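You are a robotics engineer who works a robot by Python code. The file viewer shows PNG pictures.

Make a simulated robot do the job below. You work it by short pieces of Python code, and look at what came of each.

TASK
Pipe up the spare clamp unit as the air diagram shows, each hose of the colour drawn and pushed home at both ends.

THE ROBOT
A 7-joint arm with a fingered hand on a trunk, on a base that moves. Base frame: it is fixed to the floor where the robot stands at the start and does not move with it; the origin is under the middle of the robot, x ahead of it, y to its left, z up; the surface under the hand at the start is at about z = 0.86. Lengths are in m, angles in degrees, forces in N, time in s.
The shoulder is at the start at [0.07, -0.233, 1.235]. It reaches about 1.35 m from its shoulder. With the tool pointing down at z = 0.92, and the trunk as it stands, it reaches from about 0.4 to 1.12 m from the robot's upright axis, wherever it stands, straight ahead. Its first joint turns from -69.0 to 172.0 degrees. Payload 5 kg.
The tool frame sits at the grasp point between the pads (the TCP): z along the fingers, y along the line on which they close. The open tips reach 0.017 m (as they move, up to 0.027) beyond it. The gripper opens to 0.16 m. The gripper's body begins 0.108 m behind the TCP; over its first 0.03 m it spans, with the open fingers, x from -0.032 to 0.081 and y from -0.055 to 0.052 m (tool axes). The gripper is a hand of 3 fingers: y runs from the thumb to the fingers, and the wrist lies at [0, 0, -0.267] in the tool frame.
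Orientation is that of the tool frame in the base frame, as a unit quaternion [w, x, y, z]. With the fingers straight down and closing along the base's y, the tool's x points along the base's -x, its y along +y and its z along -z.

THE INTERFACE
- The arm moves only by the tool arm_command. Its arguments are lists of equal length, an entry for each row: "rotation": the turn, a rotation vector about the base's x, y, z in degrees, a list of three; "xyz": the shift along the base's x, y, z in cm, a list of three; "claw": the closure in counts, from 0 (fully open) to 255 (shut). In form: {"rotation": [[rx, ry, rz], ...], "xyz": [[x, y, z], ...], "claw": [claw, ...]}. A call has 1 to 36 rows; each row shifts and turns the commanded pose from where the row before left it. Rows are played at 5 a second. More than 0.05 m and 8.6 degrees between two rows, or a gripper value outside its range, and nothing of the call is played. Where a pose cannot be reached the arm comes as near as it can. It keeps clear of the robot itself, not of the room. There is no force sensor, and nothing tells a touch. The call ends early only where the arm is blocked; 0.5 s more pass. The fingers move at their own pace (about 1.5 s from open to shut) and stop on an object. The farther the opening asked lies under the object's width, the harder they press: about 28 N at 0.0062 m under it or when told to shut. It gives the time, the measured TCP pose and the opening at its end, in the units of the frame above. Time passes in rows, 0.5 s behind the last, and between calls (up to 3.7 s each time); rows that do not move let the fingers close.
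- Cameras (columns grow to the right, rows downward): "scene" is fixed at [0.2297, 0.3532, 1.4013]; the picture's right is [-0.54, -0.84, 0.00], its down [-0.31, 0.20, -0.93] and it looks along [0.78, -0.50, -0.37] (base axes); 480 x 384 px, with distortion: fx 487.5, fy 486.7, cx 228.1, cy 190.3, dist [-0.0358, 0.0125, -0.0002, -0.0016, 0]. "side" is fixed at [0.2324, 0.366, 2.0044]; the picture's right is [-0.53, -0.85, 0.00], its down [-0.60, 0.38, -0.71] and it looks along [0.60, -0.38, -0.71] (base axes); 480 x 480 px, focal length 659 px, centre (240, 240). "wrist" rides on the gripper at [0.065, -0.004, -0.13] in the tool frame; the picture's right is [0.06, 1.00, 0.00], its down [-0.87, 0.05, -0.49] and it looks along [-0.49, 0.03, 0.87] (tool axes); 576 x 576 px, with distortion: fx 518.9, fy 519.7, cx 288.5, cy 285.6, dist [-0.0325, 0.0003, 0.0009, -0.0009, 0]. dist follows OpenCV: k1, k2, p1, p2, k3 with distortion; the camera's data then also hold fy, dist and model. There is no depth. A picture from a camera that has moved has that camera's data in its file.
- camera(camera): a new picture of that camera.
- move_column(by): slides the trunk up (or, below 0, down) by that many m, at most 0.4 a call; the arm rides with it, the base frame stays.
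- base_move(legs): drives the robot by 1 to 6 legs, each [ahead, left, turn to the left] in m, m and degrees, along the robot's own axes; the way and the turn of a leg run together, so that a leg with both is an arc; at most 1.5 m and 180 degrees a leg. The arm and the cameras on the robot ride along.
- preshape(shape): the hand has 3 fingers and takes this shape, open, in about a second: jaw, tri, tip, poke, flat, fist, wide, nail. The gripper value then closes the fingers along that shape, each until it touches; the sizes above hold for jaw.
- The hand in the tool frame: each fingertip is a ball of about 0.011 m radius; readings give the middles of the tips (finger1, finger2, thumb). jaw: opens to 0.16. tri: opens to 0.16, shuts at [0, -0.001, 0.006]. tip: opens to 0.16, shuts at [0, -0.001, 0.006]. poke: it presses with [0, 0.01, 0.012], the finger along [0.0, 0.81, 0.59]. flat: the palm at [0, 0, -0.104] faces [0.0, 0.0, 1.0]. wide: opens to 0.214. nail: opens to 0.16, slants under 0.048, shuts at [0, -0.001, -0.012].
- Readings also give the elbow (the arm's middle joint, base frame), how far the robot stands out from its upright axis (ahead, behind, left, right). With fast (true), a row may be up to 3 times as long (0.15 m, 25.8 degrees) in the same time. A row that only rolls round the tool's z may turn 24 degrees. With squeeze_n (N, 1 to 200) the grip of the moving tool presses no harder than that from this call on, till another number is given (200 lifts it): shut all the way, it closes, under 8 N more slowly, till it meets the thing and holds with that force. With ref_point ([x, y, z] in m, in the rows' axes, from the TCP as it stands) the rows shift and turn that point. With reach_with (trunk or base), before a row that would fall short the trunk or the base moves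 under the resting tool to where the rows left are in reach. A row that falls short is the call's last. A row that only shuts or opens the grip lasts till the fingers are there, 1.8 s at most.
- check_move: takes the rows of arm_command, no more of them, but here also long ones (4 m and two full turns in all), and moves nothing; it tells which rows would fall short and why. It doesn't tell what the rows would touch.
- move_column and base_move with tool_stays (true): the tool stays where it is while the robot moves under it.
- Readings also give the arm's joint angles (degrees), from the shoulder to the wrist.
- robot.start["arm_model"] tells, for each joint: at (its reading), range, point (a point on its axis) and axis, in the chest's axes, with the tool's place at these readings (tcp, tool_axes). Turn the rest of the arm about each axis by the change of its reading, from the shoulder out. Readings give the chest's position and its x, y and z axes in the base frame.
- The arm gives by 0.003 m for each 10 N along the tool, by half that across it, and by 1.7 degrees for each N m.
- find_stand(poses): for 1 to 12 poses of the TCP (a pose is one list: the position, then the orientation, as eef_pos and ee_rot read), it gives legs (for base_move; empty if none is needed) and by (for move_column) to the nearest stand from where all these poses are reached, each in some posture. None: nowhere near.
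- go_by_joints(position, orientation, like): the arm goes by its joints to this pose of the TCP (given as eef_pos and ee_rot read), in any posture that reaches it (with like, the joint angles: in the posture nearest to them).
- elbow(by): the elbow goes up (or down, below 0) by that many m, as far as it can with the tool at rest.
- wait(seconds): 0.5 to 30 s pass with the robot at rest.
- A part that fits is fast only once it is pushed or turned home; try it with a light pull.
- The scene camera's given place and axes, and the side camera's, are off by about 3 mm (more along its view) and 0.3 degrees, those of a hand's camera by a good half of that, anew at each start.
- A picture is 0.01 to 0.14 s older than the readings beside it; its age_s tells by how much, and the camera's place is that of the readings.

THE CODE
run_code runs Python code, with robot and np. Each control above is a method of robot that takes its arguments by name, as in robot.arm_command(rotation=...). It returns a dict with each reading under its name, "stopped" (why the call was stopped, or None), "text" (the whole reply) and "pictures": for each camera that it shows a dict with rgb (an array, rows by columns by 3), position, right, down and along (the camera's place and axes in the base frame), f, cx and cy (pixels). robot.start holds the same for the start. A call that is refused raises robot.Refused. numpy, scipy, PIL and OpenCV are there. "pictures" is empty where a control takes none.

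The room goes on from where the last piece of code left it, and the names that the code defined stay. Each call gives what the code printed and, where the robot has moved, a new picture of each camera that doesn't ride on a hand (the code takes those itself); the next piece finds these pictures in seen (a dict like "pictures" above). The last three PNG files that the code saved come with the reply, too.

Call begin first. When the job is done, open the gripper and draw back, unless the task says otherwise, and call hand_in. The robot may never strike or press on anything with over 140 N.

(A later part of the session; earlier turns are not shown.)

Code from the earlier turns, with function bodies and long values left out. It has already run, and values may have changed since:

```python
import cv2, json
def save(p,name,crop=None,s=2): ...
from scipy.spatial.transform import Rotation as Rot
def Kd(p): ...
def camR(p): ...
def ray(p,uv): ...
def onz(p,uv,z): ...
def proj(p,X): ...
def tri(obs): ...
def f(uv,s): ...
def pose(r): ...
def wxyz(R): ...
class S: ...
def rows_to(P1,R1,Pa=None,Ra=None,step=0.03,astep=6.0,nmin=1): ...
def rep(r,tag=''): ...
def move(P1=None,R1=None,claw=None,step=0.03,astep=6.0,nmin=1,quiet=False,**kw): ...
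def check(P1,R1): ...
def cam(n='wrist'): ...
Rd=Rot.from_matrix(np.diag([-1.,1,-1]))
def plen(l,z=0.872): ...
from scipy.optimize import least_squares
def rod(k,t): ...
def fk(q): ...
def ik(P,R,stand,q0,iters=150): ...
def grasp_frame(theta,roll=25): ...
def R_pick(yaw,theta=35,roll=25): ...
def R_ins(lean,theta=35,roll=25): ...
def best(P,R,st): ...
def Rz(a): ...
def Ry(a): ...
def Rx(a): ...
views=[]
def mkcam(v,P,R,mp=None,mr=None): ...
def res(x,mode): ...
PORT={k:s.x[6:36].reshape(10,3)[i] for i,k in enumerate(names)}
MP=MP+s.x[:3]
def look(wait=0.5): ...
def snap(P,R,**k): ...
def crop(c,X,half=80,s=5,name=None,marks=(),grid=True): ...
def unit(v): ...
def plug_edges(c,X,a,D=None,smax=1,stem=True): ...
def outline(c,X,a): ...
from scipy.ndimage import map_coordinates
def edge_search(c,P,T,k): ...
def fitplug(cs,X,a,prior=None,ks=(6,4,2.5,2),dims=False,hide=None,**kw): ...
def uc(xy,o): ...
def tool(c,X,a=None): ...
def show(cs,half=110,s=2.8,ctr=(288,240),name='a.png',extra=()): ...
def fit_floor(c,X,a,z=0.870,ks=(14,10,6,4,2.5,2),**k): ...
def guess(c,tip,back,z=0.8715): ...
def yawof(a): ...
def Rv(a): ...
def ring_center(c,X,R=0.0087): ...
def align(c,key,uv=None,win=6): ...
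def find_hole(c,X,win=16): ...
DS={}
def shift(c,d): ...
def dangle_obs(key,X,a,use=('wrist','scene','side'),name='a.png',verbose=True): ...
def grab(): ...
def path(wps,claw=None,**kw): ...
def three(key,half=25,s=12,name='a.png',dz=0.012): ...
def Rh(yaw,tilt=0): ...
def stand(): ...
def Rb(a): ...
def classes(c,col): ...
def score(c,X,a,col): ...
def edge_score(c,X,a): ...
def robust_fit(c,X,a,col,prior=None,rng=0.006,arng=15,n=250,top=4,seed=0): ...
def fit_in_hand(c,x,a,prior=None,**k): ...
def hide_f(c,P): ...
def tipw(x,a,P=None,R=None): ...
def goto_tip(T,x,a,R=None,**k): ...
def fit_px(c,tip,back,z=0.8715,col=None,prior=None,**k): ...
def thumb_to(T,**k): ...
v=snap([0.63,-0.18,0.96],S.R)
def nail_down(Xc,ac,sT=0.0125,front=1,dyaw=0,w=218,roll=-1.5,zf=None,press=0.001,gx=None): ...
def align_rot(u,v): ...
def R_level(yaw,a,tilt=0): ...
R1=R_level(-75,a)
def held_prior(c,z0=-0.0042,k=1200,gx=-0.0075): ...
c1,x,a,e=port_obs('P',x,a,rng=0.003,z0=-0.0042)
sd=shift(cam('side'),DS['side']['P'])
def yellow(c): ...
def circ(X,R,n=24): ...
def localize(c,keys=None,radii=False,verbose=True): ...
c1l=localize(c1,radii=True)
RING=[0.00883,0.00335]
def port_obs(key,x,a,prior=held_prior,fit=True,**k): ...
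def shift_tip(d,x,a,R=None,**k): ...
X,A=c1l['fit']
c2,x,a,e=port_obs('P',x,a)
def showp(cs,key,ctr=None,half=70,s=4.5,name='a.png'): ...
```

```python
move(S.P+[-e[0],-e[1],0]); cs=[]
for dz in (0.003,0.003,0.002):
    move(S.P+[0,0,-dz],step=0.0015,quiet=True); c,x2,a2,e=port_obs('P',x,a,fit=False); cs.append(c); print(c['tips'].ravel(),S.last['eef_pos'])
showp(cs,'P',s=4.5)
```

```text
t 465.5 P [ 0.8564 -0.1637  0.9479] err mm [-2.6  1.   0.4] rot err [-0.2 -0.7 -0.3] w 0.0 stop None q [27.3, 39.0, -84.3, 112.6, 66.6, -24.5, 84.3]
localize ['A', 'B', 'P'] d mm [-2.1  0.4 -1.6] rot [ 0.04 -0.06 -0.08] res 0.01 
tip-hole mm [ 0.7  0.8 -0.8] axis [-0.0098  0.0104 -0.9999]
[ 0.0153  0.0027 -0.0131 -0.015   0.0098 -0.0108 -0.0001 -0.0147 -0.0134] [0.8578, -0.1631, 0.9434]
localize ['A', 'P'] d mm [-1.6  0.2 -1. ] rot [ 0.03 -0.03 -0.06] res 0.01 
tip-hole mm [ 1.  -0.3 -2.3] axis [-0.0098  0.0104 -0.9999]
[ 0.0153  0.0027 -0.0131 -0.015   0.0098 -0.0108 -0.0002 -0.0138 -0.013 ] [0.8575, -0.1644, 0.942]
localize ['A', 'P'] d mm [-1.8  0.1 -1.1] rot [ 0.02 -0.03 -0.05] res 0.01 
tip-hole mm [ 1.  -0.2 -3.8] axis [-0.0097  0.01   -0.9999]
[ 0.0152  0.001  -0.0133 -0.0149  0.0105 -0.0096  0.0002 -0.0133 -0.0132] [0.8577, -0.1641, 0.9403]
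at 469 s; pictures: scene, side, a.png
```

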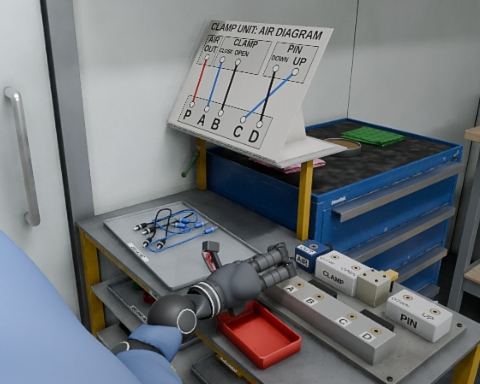

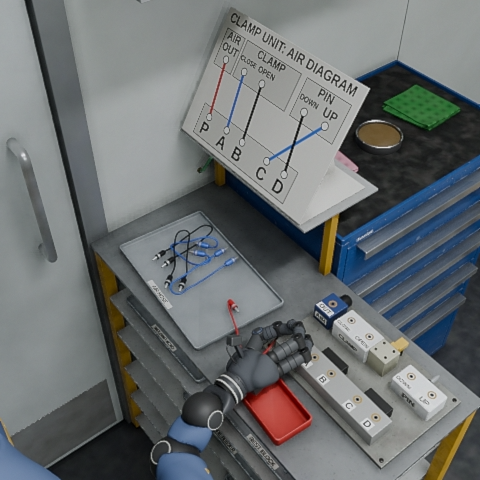

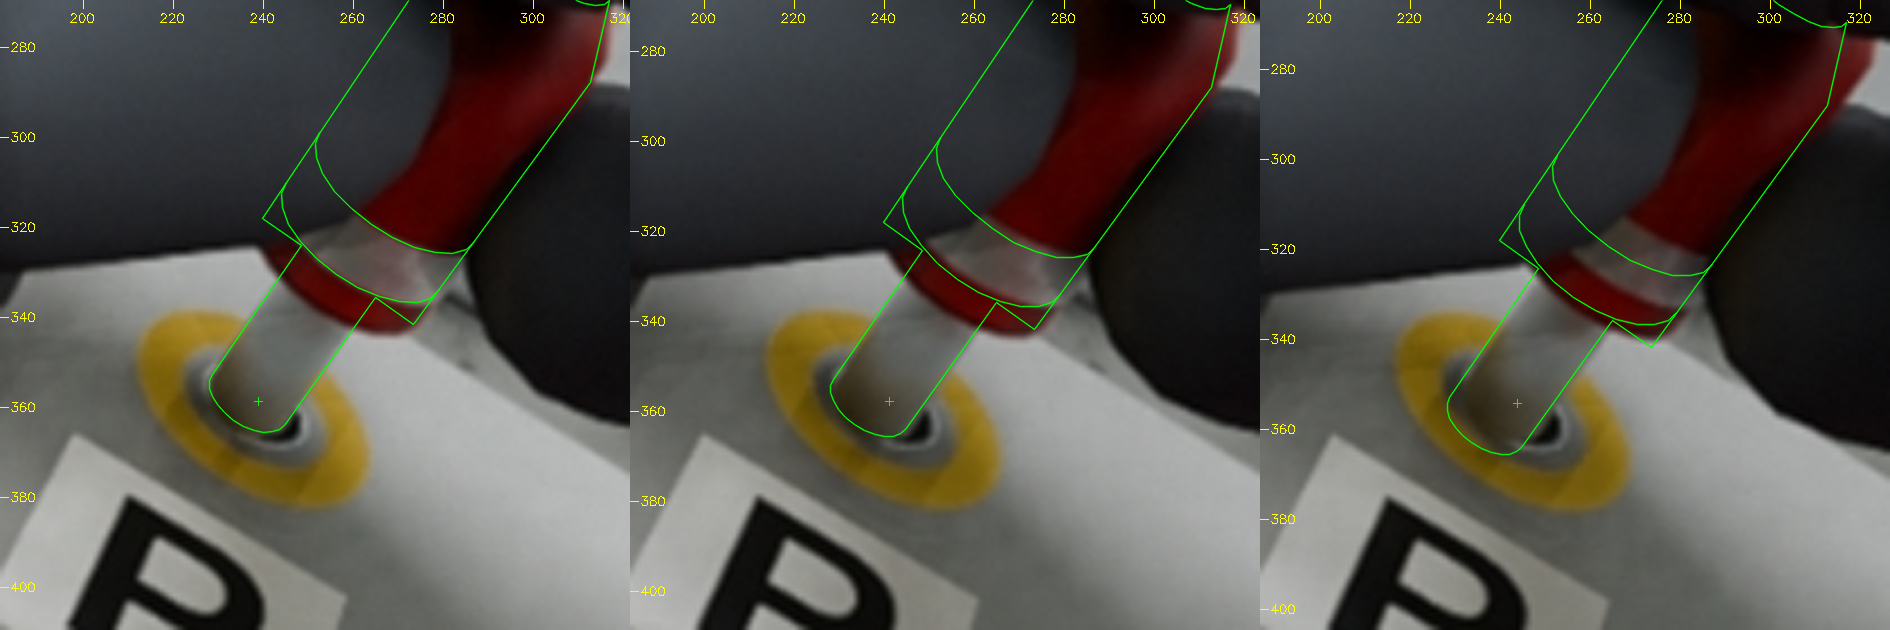

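```python
c=cs[-1]; 
c,x,a,e=port_obs('P',x+[0.0015,0.001,0],a); cs=[c]
move(S.P+[0,0,0.003]); c,x,a,e=port_obs('P',x,a); cs.append(c)
move(S.P+[-e[0],-e[1],0]); c,x,a,e=port_obs('P',x,a); cs.append(c)
showp(cs,'P',s=4.5)
```

```text
plug world [ 0.8543 -0.1608  0.9202] [ 0.0047  0.0222 -0.9997] tool [-0.0188 -0.0073 -0.0045] [-0.8714 -0.49   -0.0247] score 3.42
localize ['A', 'P'] d mm [-1.8  0.2 -1. ] rot [ 0.03 -0.04 -0.06] res 0.01 
tip-hole mm [ 0.8  0.1 -1.5] axis [ 0.0053  0.0226 -0.9997]
 t 470.4 P [ 0.858  -0.1639  0.9414] err mm [-1.   0.8 -1.1] rot err [-0.2 -0.6 -0.3] w 0.0 stop None q [27.0, 38.8, -84.2, 112.1, 66.4, -24.1, 84.6]
plug world [ 0.8547 -0.1614  0.9221] [ 0.017  -0.0426 -0.9989] tool [-0.0187 -0.0077 -0.0036] [-0.8731 -0.4858  0.0418] score 3.72
localize ['A', 'P'] d mm [-1.8  0.1 -1.5] rot [ 0.03 -0.04 -0.07] res 0.02 
tip-hole mm [ 1.4 -1.3 -0. ] axis [ 0.0177 -0.0422 -0.999 ]
 t 471.5 P [ 0.8561 -0.1619  0.9414] err mm [-1.4  1.5 -1.1] rot err [-0.2 -0.6 -0.2] w 0.0 stop None q [26.9, 38.9, -84.2, 112.1, 66.5, -24.0, 84.6]
plug world [ 0.8538 -0.1593  0.9215] [ 0.0192 -0.0078 -0.9998] tool [-0.0186 -0.0079 -0.0041] [-0.868  -0.4965  0.0082] score 3.51
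localize ['A', 'OUT', 'P'] d mm [-2.2  0.3 -1.5] rot [-0.07 -0.26 -0.2 ] res 0.02 
tip-hole mm [ 0.2  1.2 -0.3] axis [ 0.0238 -0.0092 -0.9997]
at 472 s; pictures: scene, side, a.png
```

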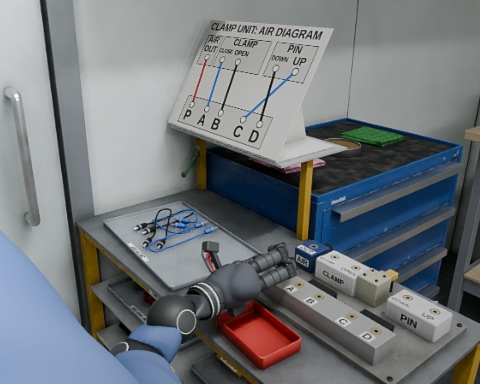

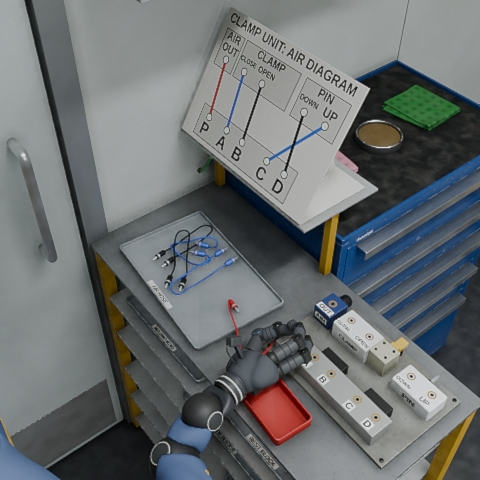

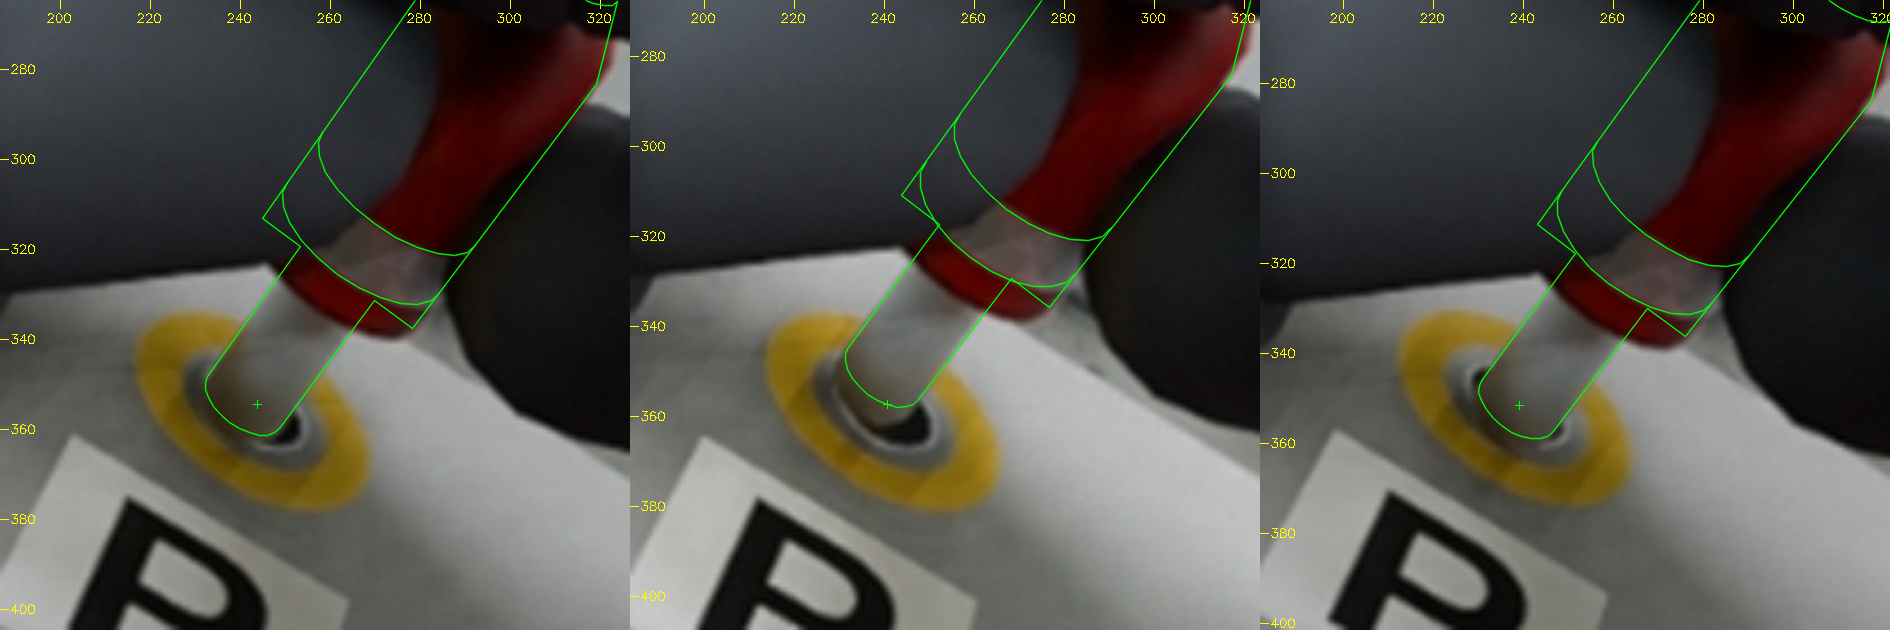

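```python
fw=np.array([np.cos(np.radians(-75)),np.sin(np.radians(-75)),0])
move(S.P+[0,0,0.001]+fw*0.0026+[-0.0006,0,0]); c,x,a,e=port_obs('P',x,a); cs=[c]
for dz in (0.003,0.002):
    move(S.P+[0,0,-dz],step=0.0015,quiet=True); c,x2,a2,e=port_obs('P',x,a,fit=False); cs.append(c); print(c['tips'].ravel(),S.last['eef_pos'])
def showraw(cs,key,half=45,s=7,name='a.png',gain=1.6):
    out=[]
    for c in cs:
        c=dict(c); c['rgb']=np.clip(np.asarray(c['rgb']).astype(float)*gain,0,255); out.append(crop(c,PORT[key]+[0,0,0.006],half,s,marks=[PORT[key]]))
    save(np.hstack(out),name,s=1)
showraw(cs,'P')
```

```text
t 472.5 P [ 0.8566 -0.1647  0.9432] err mm [-1.   1.2 -0.3] rot err [-0.2 -0.6 -0.3] w 0.0 stop None q [27.0, 38.9, -84.0, 112.0, 66.2, -24.1, 84.8]
plug world [ 0.8536 -0.1623  0.9231] [ 0.0175 -0.0142 -0.9997] tool [-0.0187 -0.0078 -0.004 ] [-0.8697 -0.4934  0.0142] score 3.59
localize ['A', 'P'] d mm [-2.1  0.3 -2.1] rot [ 0.04 -0.05 -0.08] res 0.01 
tip-hole mm [-0.  -1.7  0.4] axis [ 0.0184 -0.0135 -0.9997]
localize ['A', 'P'] d mm [-1.5  0.8 -1.5] rot [ 0.04 -0.01 -0.05] res 0.02 
tip-hole mm [ 0.1 -0.9 -2.6] axis [ 0.0181 -0.0136 -0.9997]
[ 0.0148  0.0022 -0.0117 -0.0147  0.0106 -0.0096  0.0002 -0.0133 -0.0132] [0.8549, -0.1645, 0.9383]
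localize ['A', 'P'] d mm [-2.1 -0.2 -1.8] rot [ 0.02 -0.   -0.03] res 0.01 
tip-hole mm [-0.3 -1.8 -4.2] axis [ 0.0183 -0.0135 -0.9997]
[ 0.0151  0.0023 -0.0133 -0.0147  0.0106 -0.0096  0.0002 -0.0133 -0.0132] [0.8554, -0.1643, 0.938]
at 476 s; pictures: scene, side, a.png
```

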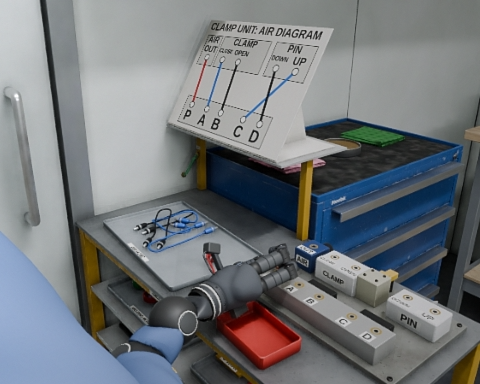

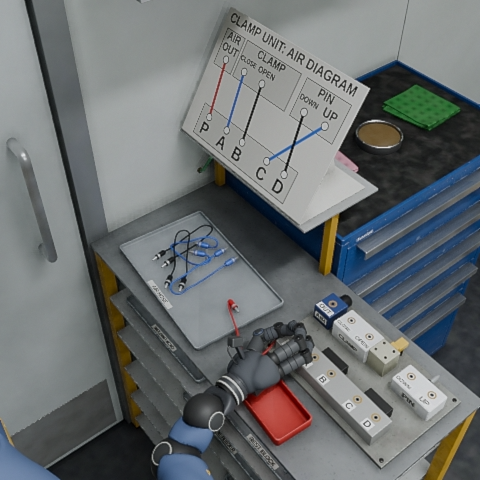

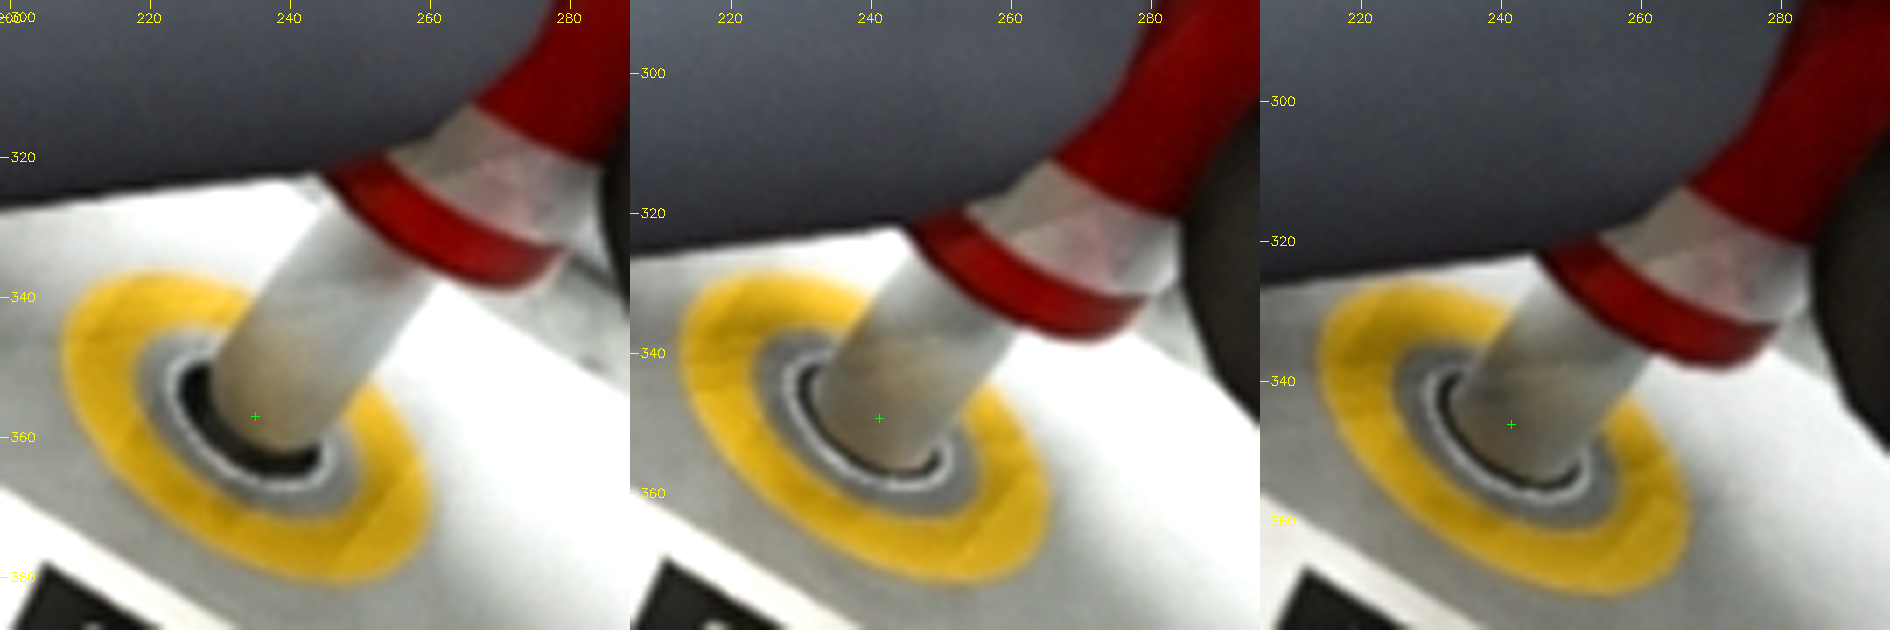

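```python
vr=unit(x-MP); x=x-vr*0.002; print(x)
cs=[]
for dz in (0.0015,0.0015,0.001):
    move(S.P+[0,0,-dz],step=0.0015,quiet=True); c,x2,a2,e=port_obs('P',x,a,fit=False); cs.append(c); print(c['tips'].ravel(),S.last['eef_pos'])
showraw(cs,'P')
```

```text
[-0.0175 -0.0078 -0.0056]
localize ['A'] d mm [-1.7  0.7 -0.6] rot [ 0.03  0.01 -0.04] res 0.03 
tip-hole mm [ 0.3  0.7 -3.9] axis [ 0.0178 -0.0141 -0.9997]
[ 0.0152  0.001  -0.0131 -0.0147  0.0106 -0.0096 -0.0005 -0.0131 -0.012 ] [0.8562, -0.1652, 0.9364]
localize ['A'] d mm [-1.7  0.8 -0.7] rot [ 0.03  0.01 -0.04] res 0.01 
tip-hole mm [ 0.6  0.8 -4.6] axis [ 0.0181 -0.0137 -0.9997]
[ 0.0152  0.001  -0.0131 -0.0147  0.0106 -0.0096 -0.0005 -0.0131 -0.012 ] [0.8562, -0.1644, 0.9367]
localize ['A'] d mm [-1.6  0.8 -0.7] rot [ 0.03  0.01 -0.04] res 0.04 
tip-hole mm [ 0.7  0.7 -5.2] axis [ 0.0183 -0.0135 -0.9997]
[ 0.0152  0.001  -0.0131 -0.0147  0.0106 -0.0096 -0.0005 -0.0131 -0.012 ] [0.8568, -0.1657, 0.9356]
at 479 s; pictures: scene, side, a.png
```

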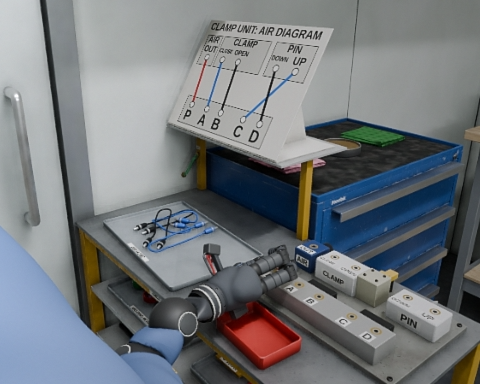

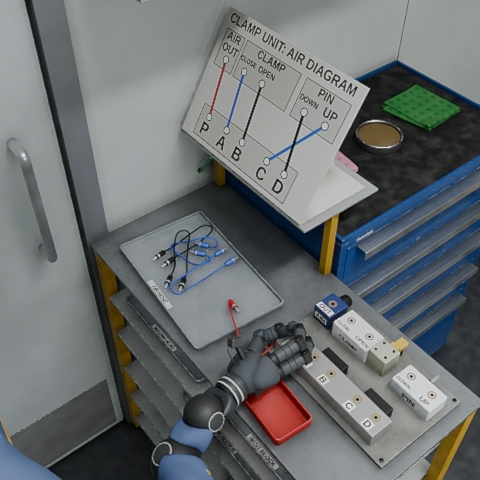

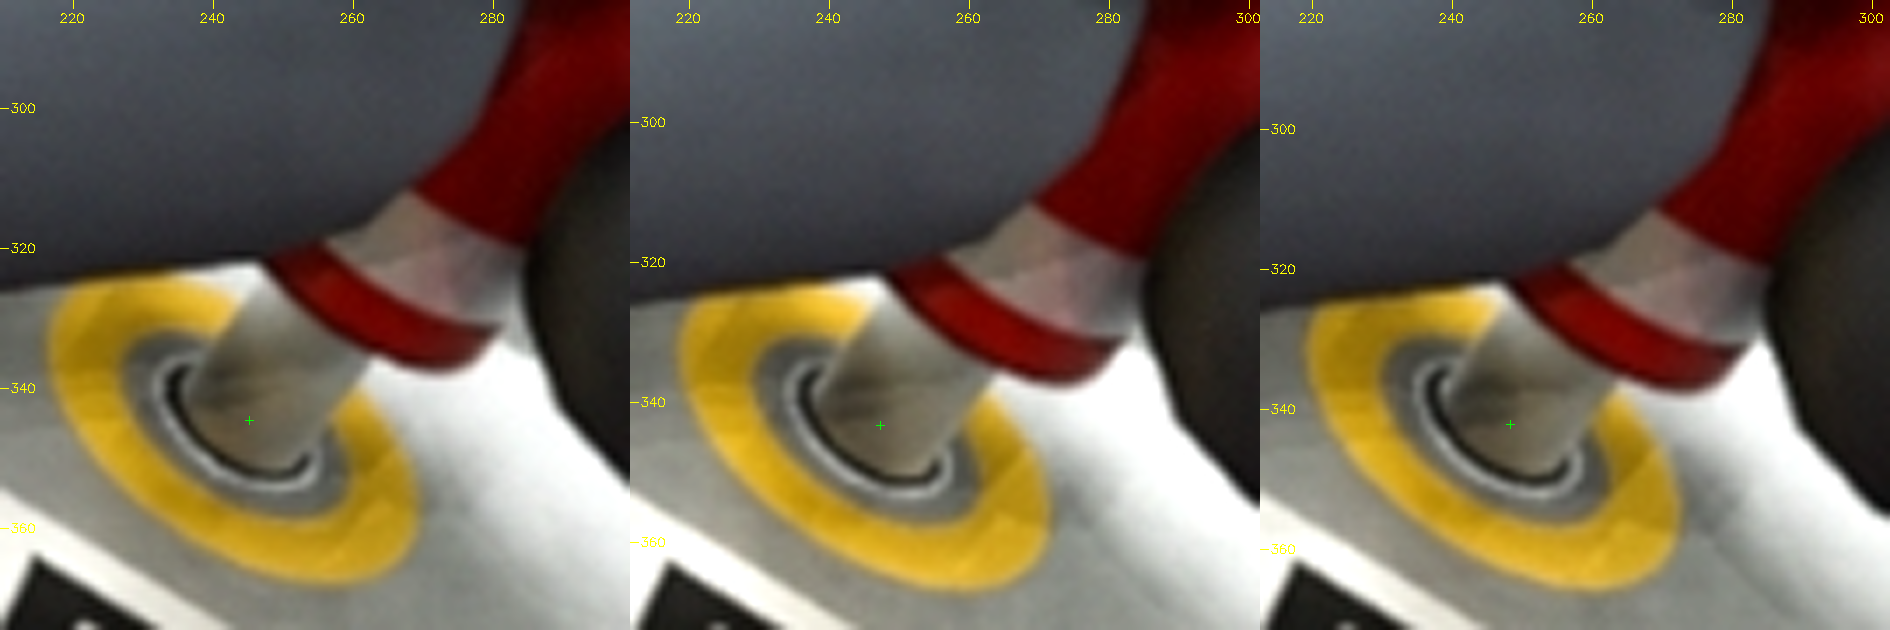

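```python
move(S.P+[0,0,0.0012],quiet=True); c0=look()
move(claw=232); c1=look(); print(c1['tips'])
move(S.P+S.R.apply([0,0.004,0]),claw=205,nmin=3); c2=look(1.0); print(c2['tips'])
save(np.hstack([crop(dict(c,rgb=np.clip(c['rgb']*1.5,0,255)),(270,290),130,2.4) for c in (c0,c1,c2)]),'a.png',s=1)
```

```text
t 480.5 P [ 0.8554 -0.1638  0.9343] err mm [-2.2  2.1 -1.4] rot err [-0.2 -0.6 -0.3] w 0.0153 stop None q [27.3, 38.7, -84.9, 111.0, 66.7, -23.7, 85.5]
[[ 0.0148  0.0178 -0.0124]
 [-0.0154  0.0182 -0.0121]
 [ 0.0006 -0.0197 -0.013 ]]
 t 482.2 P [ 0.8537 -0.1667  0.9362] err mm [-0.5  0.1 -1.4] rot err [-0.2 -0.6 -0.3] w 0.0331 stop None q [27.3, 39.1, -84.7, 111.3, 66.5, -23.8, 85.6]
[[ 0.0152  0.0258 -0.012 ]
 [-0.015   0.0263 -0.0124]
 [-0.0005 -0.0282 -0.0123]]
at 483 s; pictures: scene, side, a.png
```

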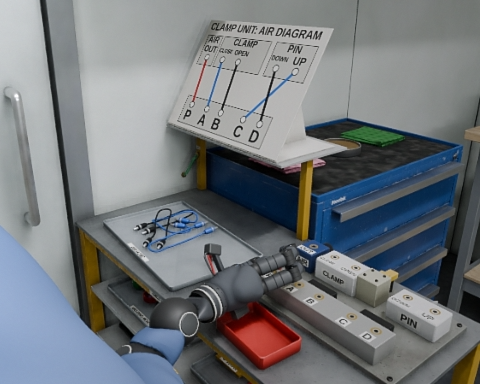

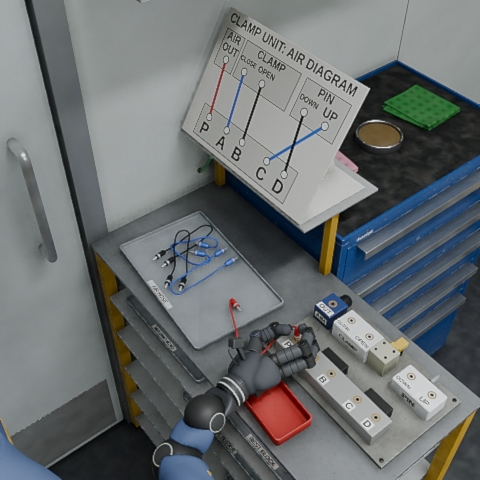

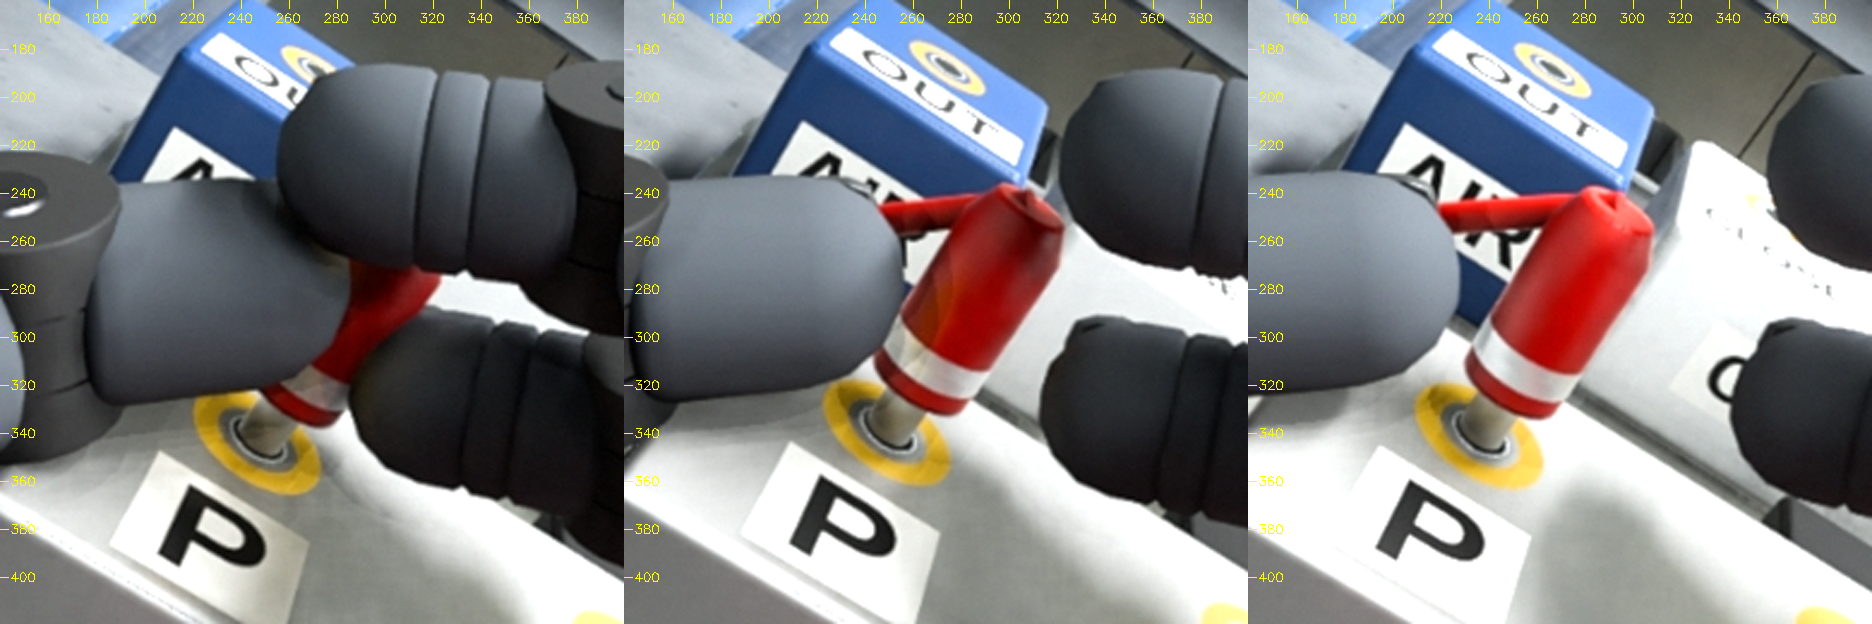

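```python
Xs,As=fitplug([localize(c2)],PORT['P']+[0,0,0.008],[0,0,-1],prior=lambda X,a:((X+0.008*a-PORT['P'])[:2]*3000)); print(Xs-PORT['P'],As)
path([(S.P+S.R.apply([0,0,-0.025])+[0,0,0.006],None,0.005),(S.P+S.R.apply([0,0,-0.04])+[0,0,0.06],None,0.01)])
c1=look()
move([0.84,-0.15,1.03],Rz(-90)*Rd,astep=7); robot.preshape(shape='jaw'); move(claw=190)
c2=look(); s1=cam('scene')
save(np.hstack([c1['rgb'],c2['rgb']]),'a.png',s=1.5); save(s1,'b.png',crop=(180,200,360,340),s=5)
```

```text
localize ['A', 'B', 'CLOSE', 'OUT', 'P'] d mm [-2.   1.2 -1.7] rot [-0.18 -0.45 -0.1 ] res 0.03 
[0.0006 0.0018 0.0091] [-0.0352 -0.024  -0.9991]
 t 486.2 P [ 0.8432 -0.1273  0.9979] err mm [-0.7  0.9  0.3] rot err [-0.1 -0.6 -0.3] w 0.0316 stop None q [26.6, 41.7, -84.6, 121.4, 69.8, -26.2, 77.9]
 t 491.6 P [ 0.8376 -0.1496  1.03  ] err mm [-2.4  0.4  0. ] rot err [ 0.1  0.1 -0.5] w 0.0316 stop None q [99.8, 30.8, -109.2, 107.1, -74.0, 3.7, 81.3]
 t 495.2 P [ 0.8394 -0.1506  1.029 ] err mm [-0.6 -0.6 -1. ] rot err [ 0.2 -0.2 -0.5] w 0.0399 stop None q [99.7, 30.7, -109.1, 107.1, -74.0, 3.8, 81.3]
at 496 s; pictures: scene, side, a.png, b.png
```

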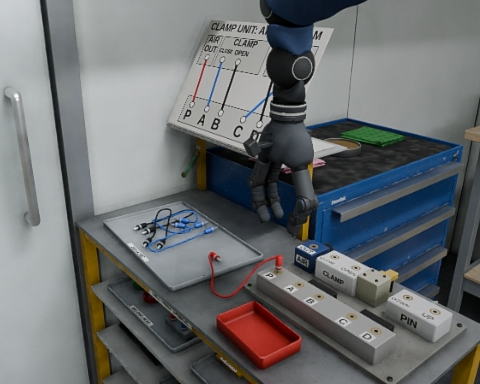

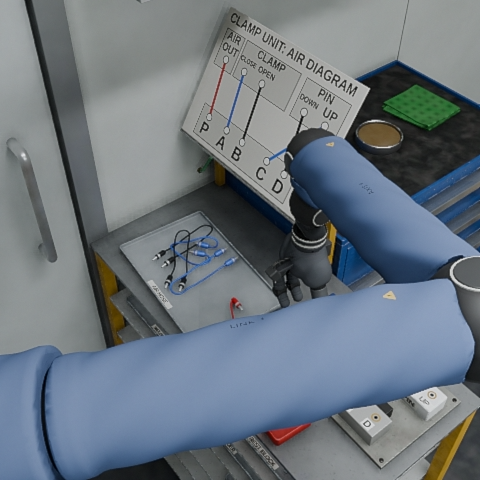

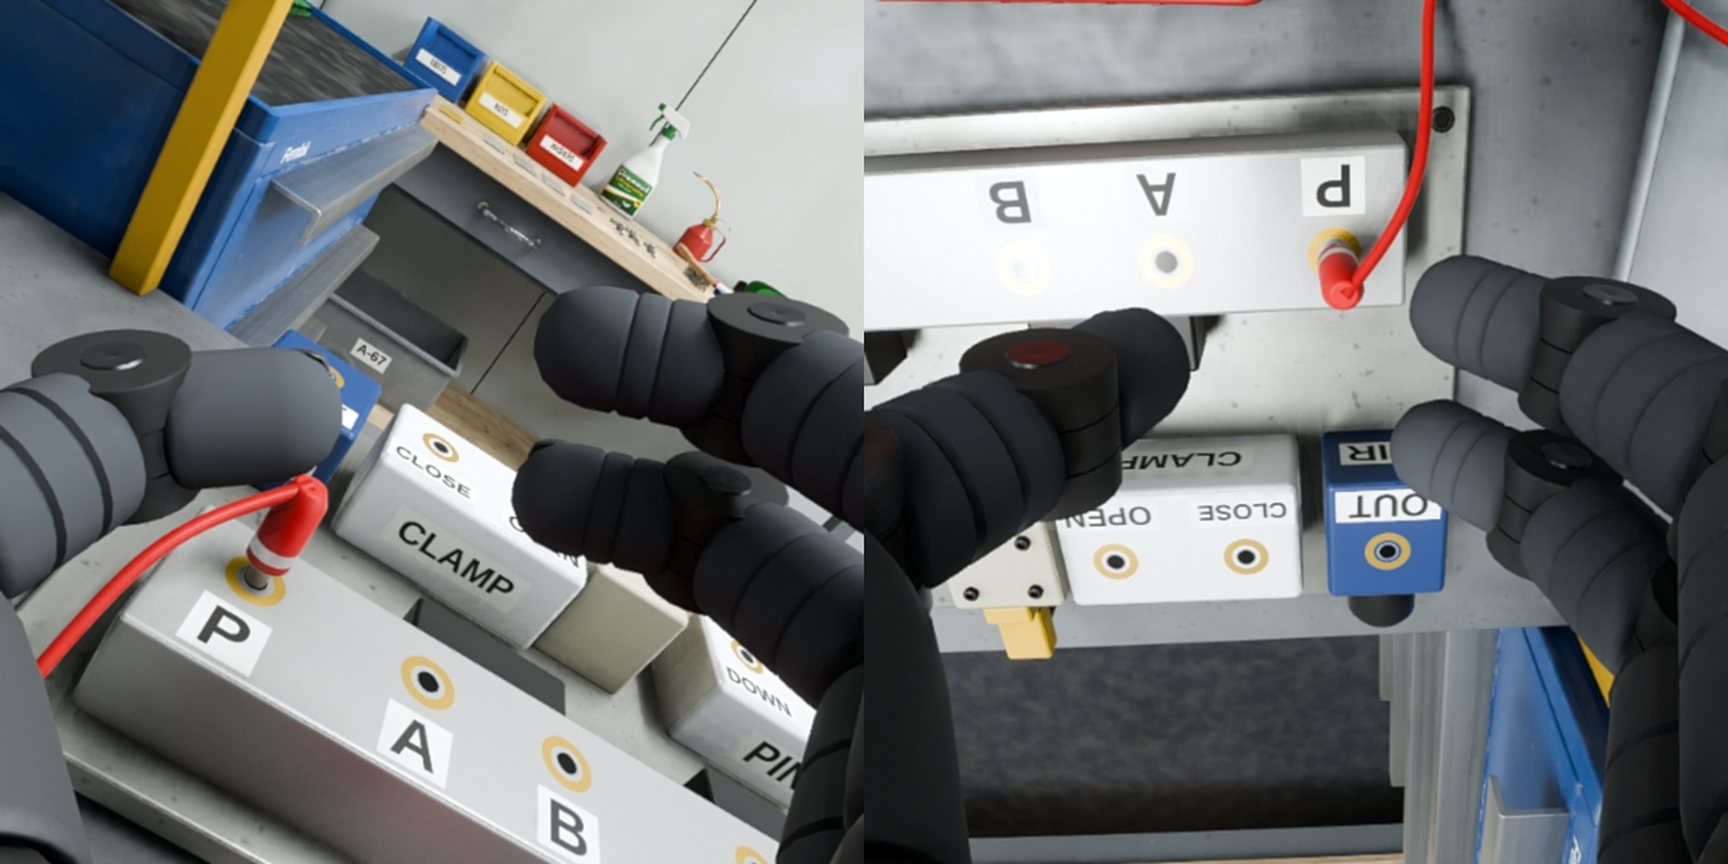

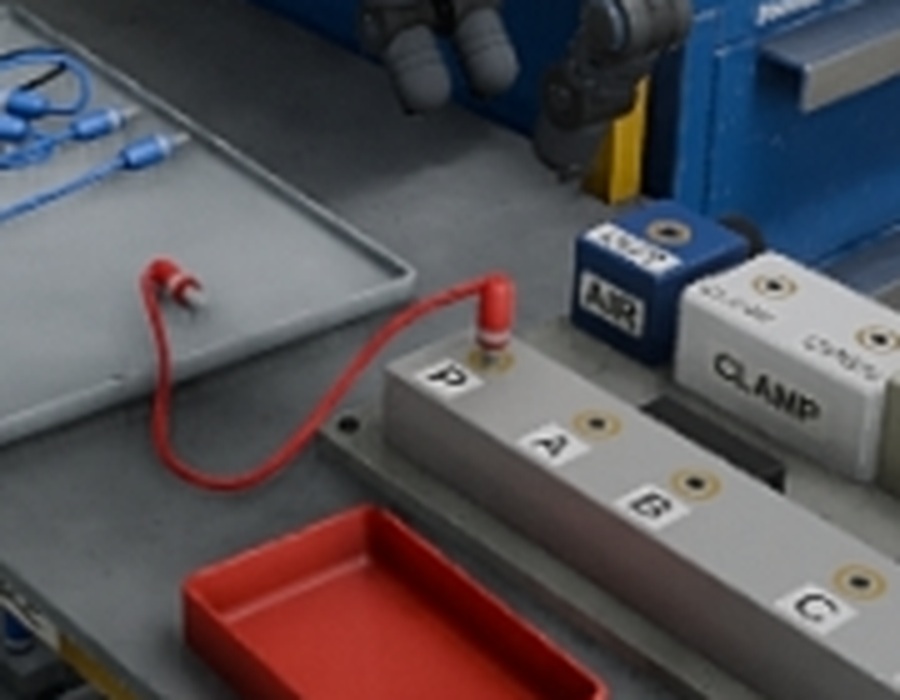

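```python
def groove_pose(X,psi,s=0.019):
    R=Rz(psi)*Rd; return np.array(X)+[0,0,s]-R.apply([0,0.0035,0.005]),R
Xs=PORT['P']+[0,0,0.009]
Pg,Rg=groove_pose(Xs,80)
move(Pg+[0,0,0.06],Rz(0)*Rd,claw=200,astep=8); move(Pg+[0,0,0.035],Rg,astep=8)
c=localize(look())
def standing(c,key,h=0.009):
    pr=lambda X,a:np.r_[(X-a*(X[2]-PORT[key][2])/a[2]-PORT[key])[:2]*2500,a[:2]*10]
    X,A=robust_fit(c,PORT[key]+[0,0,h],[0,0,-1],S.col,prior=pr,rng=0.002,arng=4,n=120); print('standing',key,np.round((X-PORT[key])*1000,1),A,round(robust_fit.s,2)); return X,A
Xs,As=standing(c,'P')
print('hand err',(c['P']-S.P)*1000)
show([c],half=160,s=3,ctr=(288,250))
```

```text
t 498.5 P [ 0.8538 -0.1609  0.9988] err mm [-1.3  0.1 -1.7] rot err [ 0.2  0.1 -0.3] w 0.0348 stop None q [104.8, 25.6, -120.9, 104.9, -63.4, 6.8, -7.1]
 t 500.9 P [ 0.8542 -0.16    0.9732] err mm [-0.9  1.  -2.3] rot err [-0.3  0.4 -0.2] w 0.0348 stop None q [107.2, 22.5, -128.2, 104.9, -56.3, 7.3, -85.3]
localize ['A', 'B', 'P'] d mm [-1.7 -0.4  0.1] rot [-0.02  0.04  0.01] res 0.01 
standing P [ 0.1 -2.6 15.4] [-0.032   0.1489 -0.9883] 2.92
hand err [-2.5862 -1.0161 -0.9544]
at 501 s; pictures: scene, side, a.png
```

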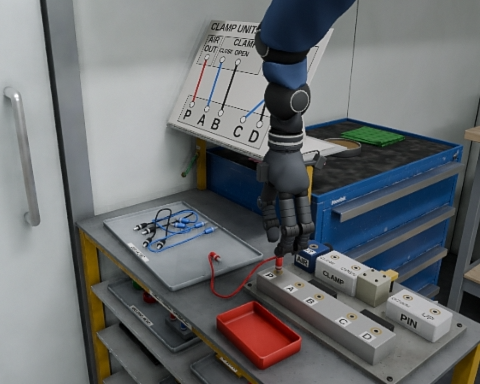

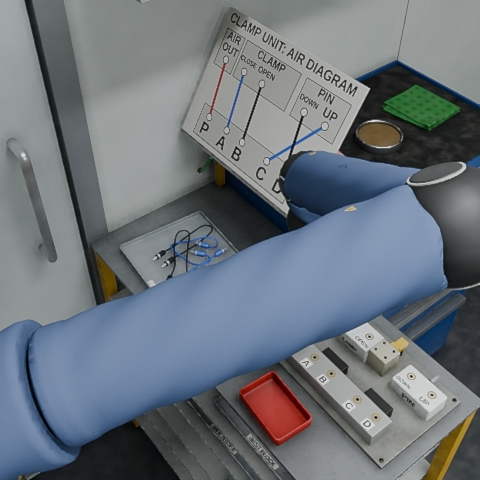

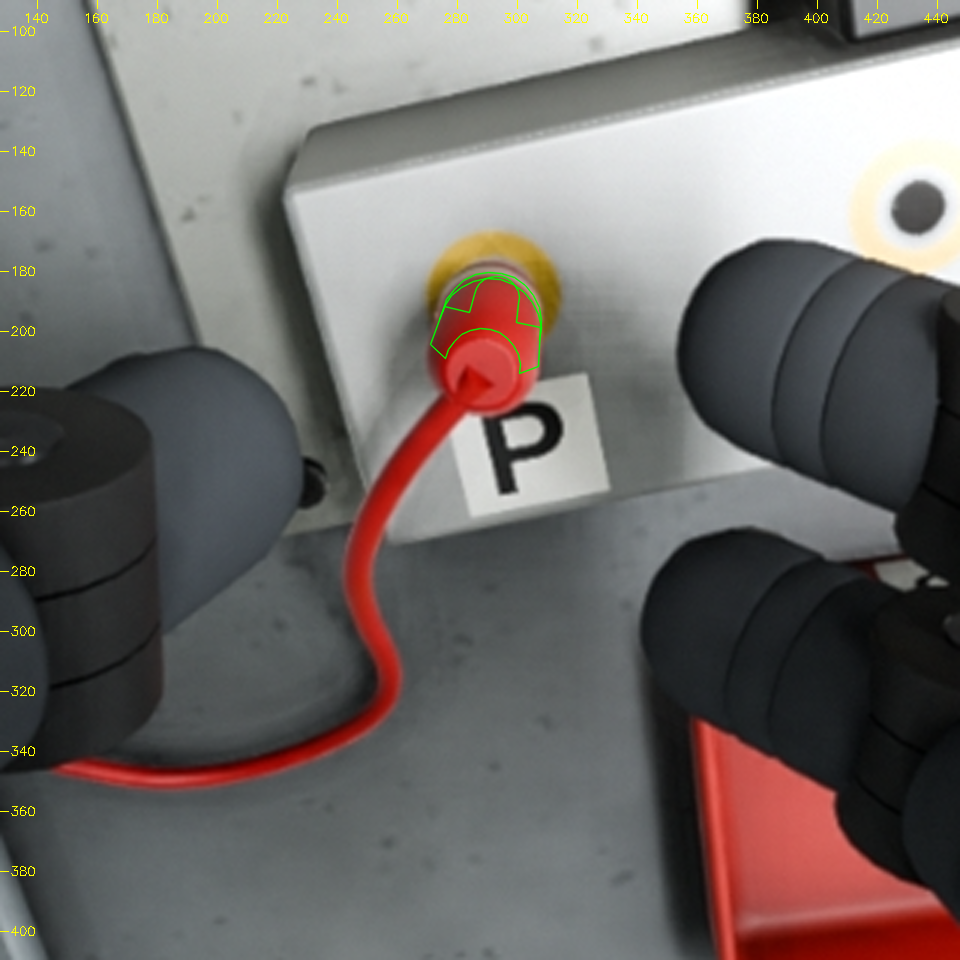

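```python
Xs=PORT['P']+[0.0003,0.0005,0.009]; Pg,Rg=groove_pose(Xs,80)
err=c['P']-S.P
move(Pg-err+[0,0,0.012],step=0.008,claw=210); c=localize(look()); print('off',(c['P']-Pg)*1000); err=c['P']-S.P
move(Pg-err,step=0.005); c0=localize(look()); print('off',(c0['P']-Pg)*1000)
move(claw=255,squeeze_n=10); c1=localize(look(1.0)); print('off',(c1['P']-Pg)*1000,c1['tips'],c1['w'])
for c in (c0,c1): c['fit']=(Xs,np.array([0,0,-1.]))
show([c0,c1],half=100,s=4.5,ctr=(295,240))
```

```text
t 502.3 P [ 0.8566 -0.1583  0.9518] err mm [-1.3  1.2 -1.7] rot err [ 0.2  0.1 -0.5] w 0.0283 stop None q [105.3, 22.0, -128.5, 104.0, -55.6, 6.1, -85.2]
localize ['A', 'P'] d mm [-0.9 -0.5 -0.1] rot [-0.02  0.03  0.02] res 0.0 
off [ 0.5977  0.9312 12.2315]
 t 503.9 P [ 0.8562 -0.1571  0.9399] err mm [-1.2  3.4 -1.4] rot err [ 0.1  0.1 -0.5] w 0.0287 stop None q [103.4, 22.5, -127.4, 103.3, -56.3, 4.7, -86.1]
localize ['A'] d mm [-1.7 -0.3  0.2] rot [-0.01  0.04  0.02] res 0.0 
off [-0.6209  1.0957  0.5162]
 t 505.9 P [ 0.8561 -0.1574  0.94  ] err mm [-1.3  3.1 -1.3] rot err [ 0.1  0.1 -0.5] w 0.0029 stop None q [103.4, 22.5, -127.4, 103.3, -56.3, 4.7, -86.2]
localize ['A'] d mm [-1.8 -0.5 -0. ] rot [-0.02  0.03  0.02] res 0.02 
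off [-0.7662  0.6241  0.1303] [[ 0.0153  0.0097  0.005 ]
 [-0.0145  0.006   0.0062]
 [-0.0004 -0.0109  0.0048]] 0.0001
at 507 s; pictures: scene, side, a.png
```

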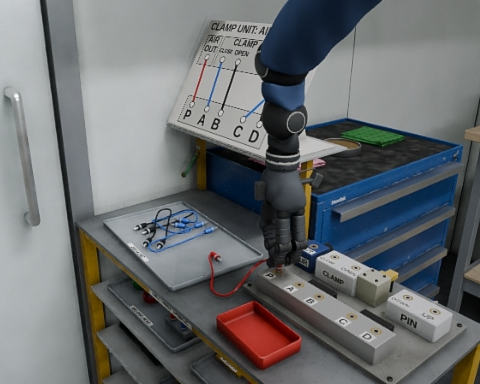

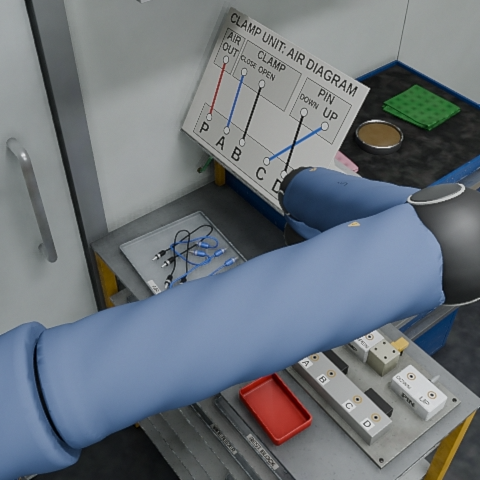

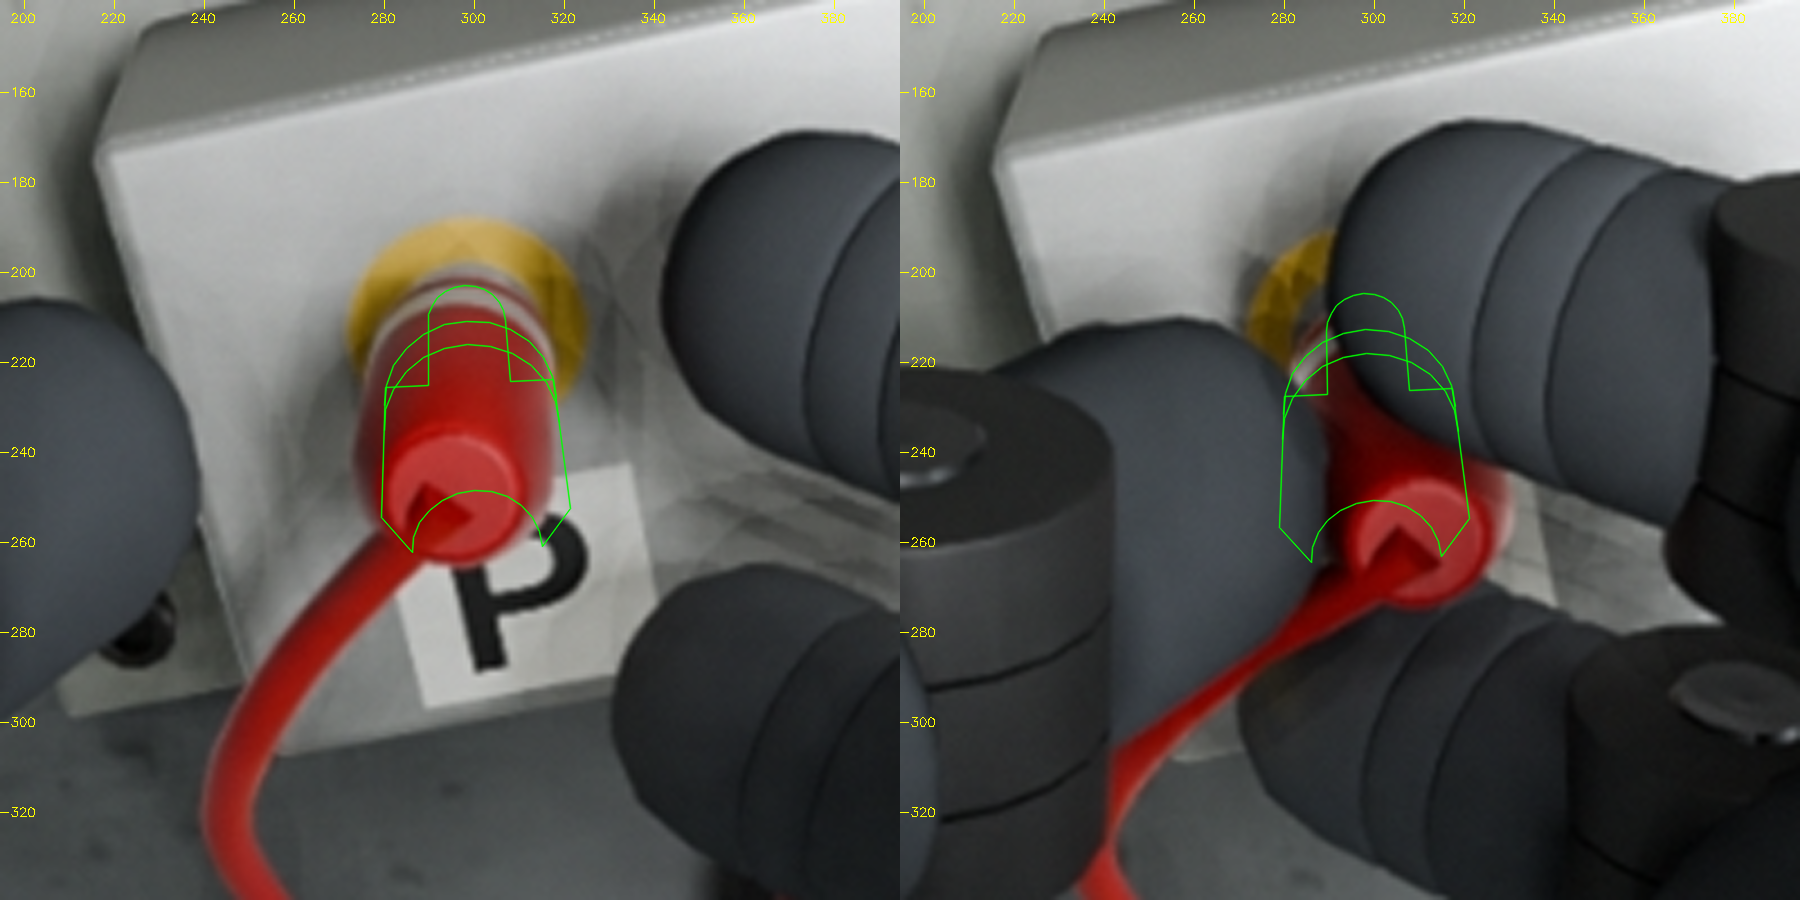

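```python
move(S.P+[0,0,0.012],step=0.003); c1=localize(look()); print(c1['tips'],c1['w'])
move(S.P+[0,0,0.03],step=0.006); c2=localize(look()); print(c2['tips'],c2['w']); s1=shift(cam('scene'),DS['scene']['P'])
save(np.hstack([crop(c1,(295,240),100,3.3),crop(c2,(295,240),100,3.3),crop(s1,PORT['P']+[0,0,0.05],33,10)]),'a.png',s=1)
```

```text
t 508.0 P [ 0.8558 -0.1592  0.9525] err mm [-1.6  1.3 -0.8] rot err [ 0.1  0.1 -0.5] w 0.0001 stop None q [104.2, 22.8, -127.0, 103.8, -56.9, 5.3, -86.0]
localize ['A', 'P'] d mm [-1.6 -0.4 -0.3] rot [-0.02  0.05 -0.01] res 0.01 
[[ 0.0149  0.0077  0.0051]
 [-0.0153  0.0047  0.0051]
 [ 0.0001 -0.0098  0.0042]] 0.0001
 t 510.0 P [ 0.8557 -0.1596  0.9811] err mm [-1.7  0.9 -2.2] rot err [ 0.1  0.1 -0.5] w 0.0001 stop None q [106.2, 23.4, -125.9, 104.9, -58.4, 6.9, -85.6]
localize ['A', 'B', 'P'] d mm [-1.6  0.  -0.9] rot [-0.01  0.03 -0.05] res 0.03 
[[ 0.0149  0.0077  0.0051]
 [-0.0144  0.006   0.0058]
 [ 0.0001 -0.0098  0.0042]] 0.0001
at 510 s; pictures: scene, side, a.png
```

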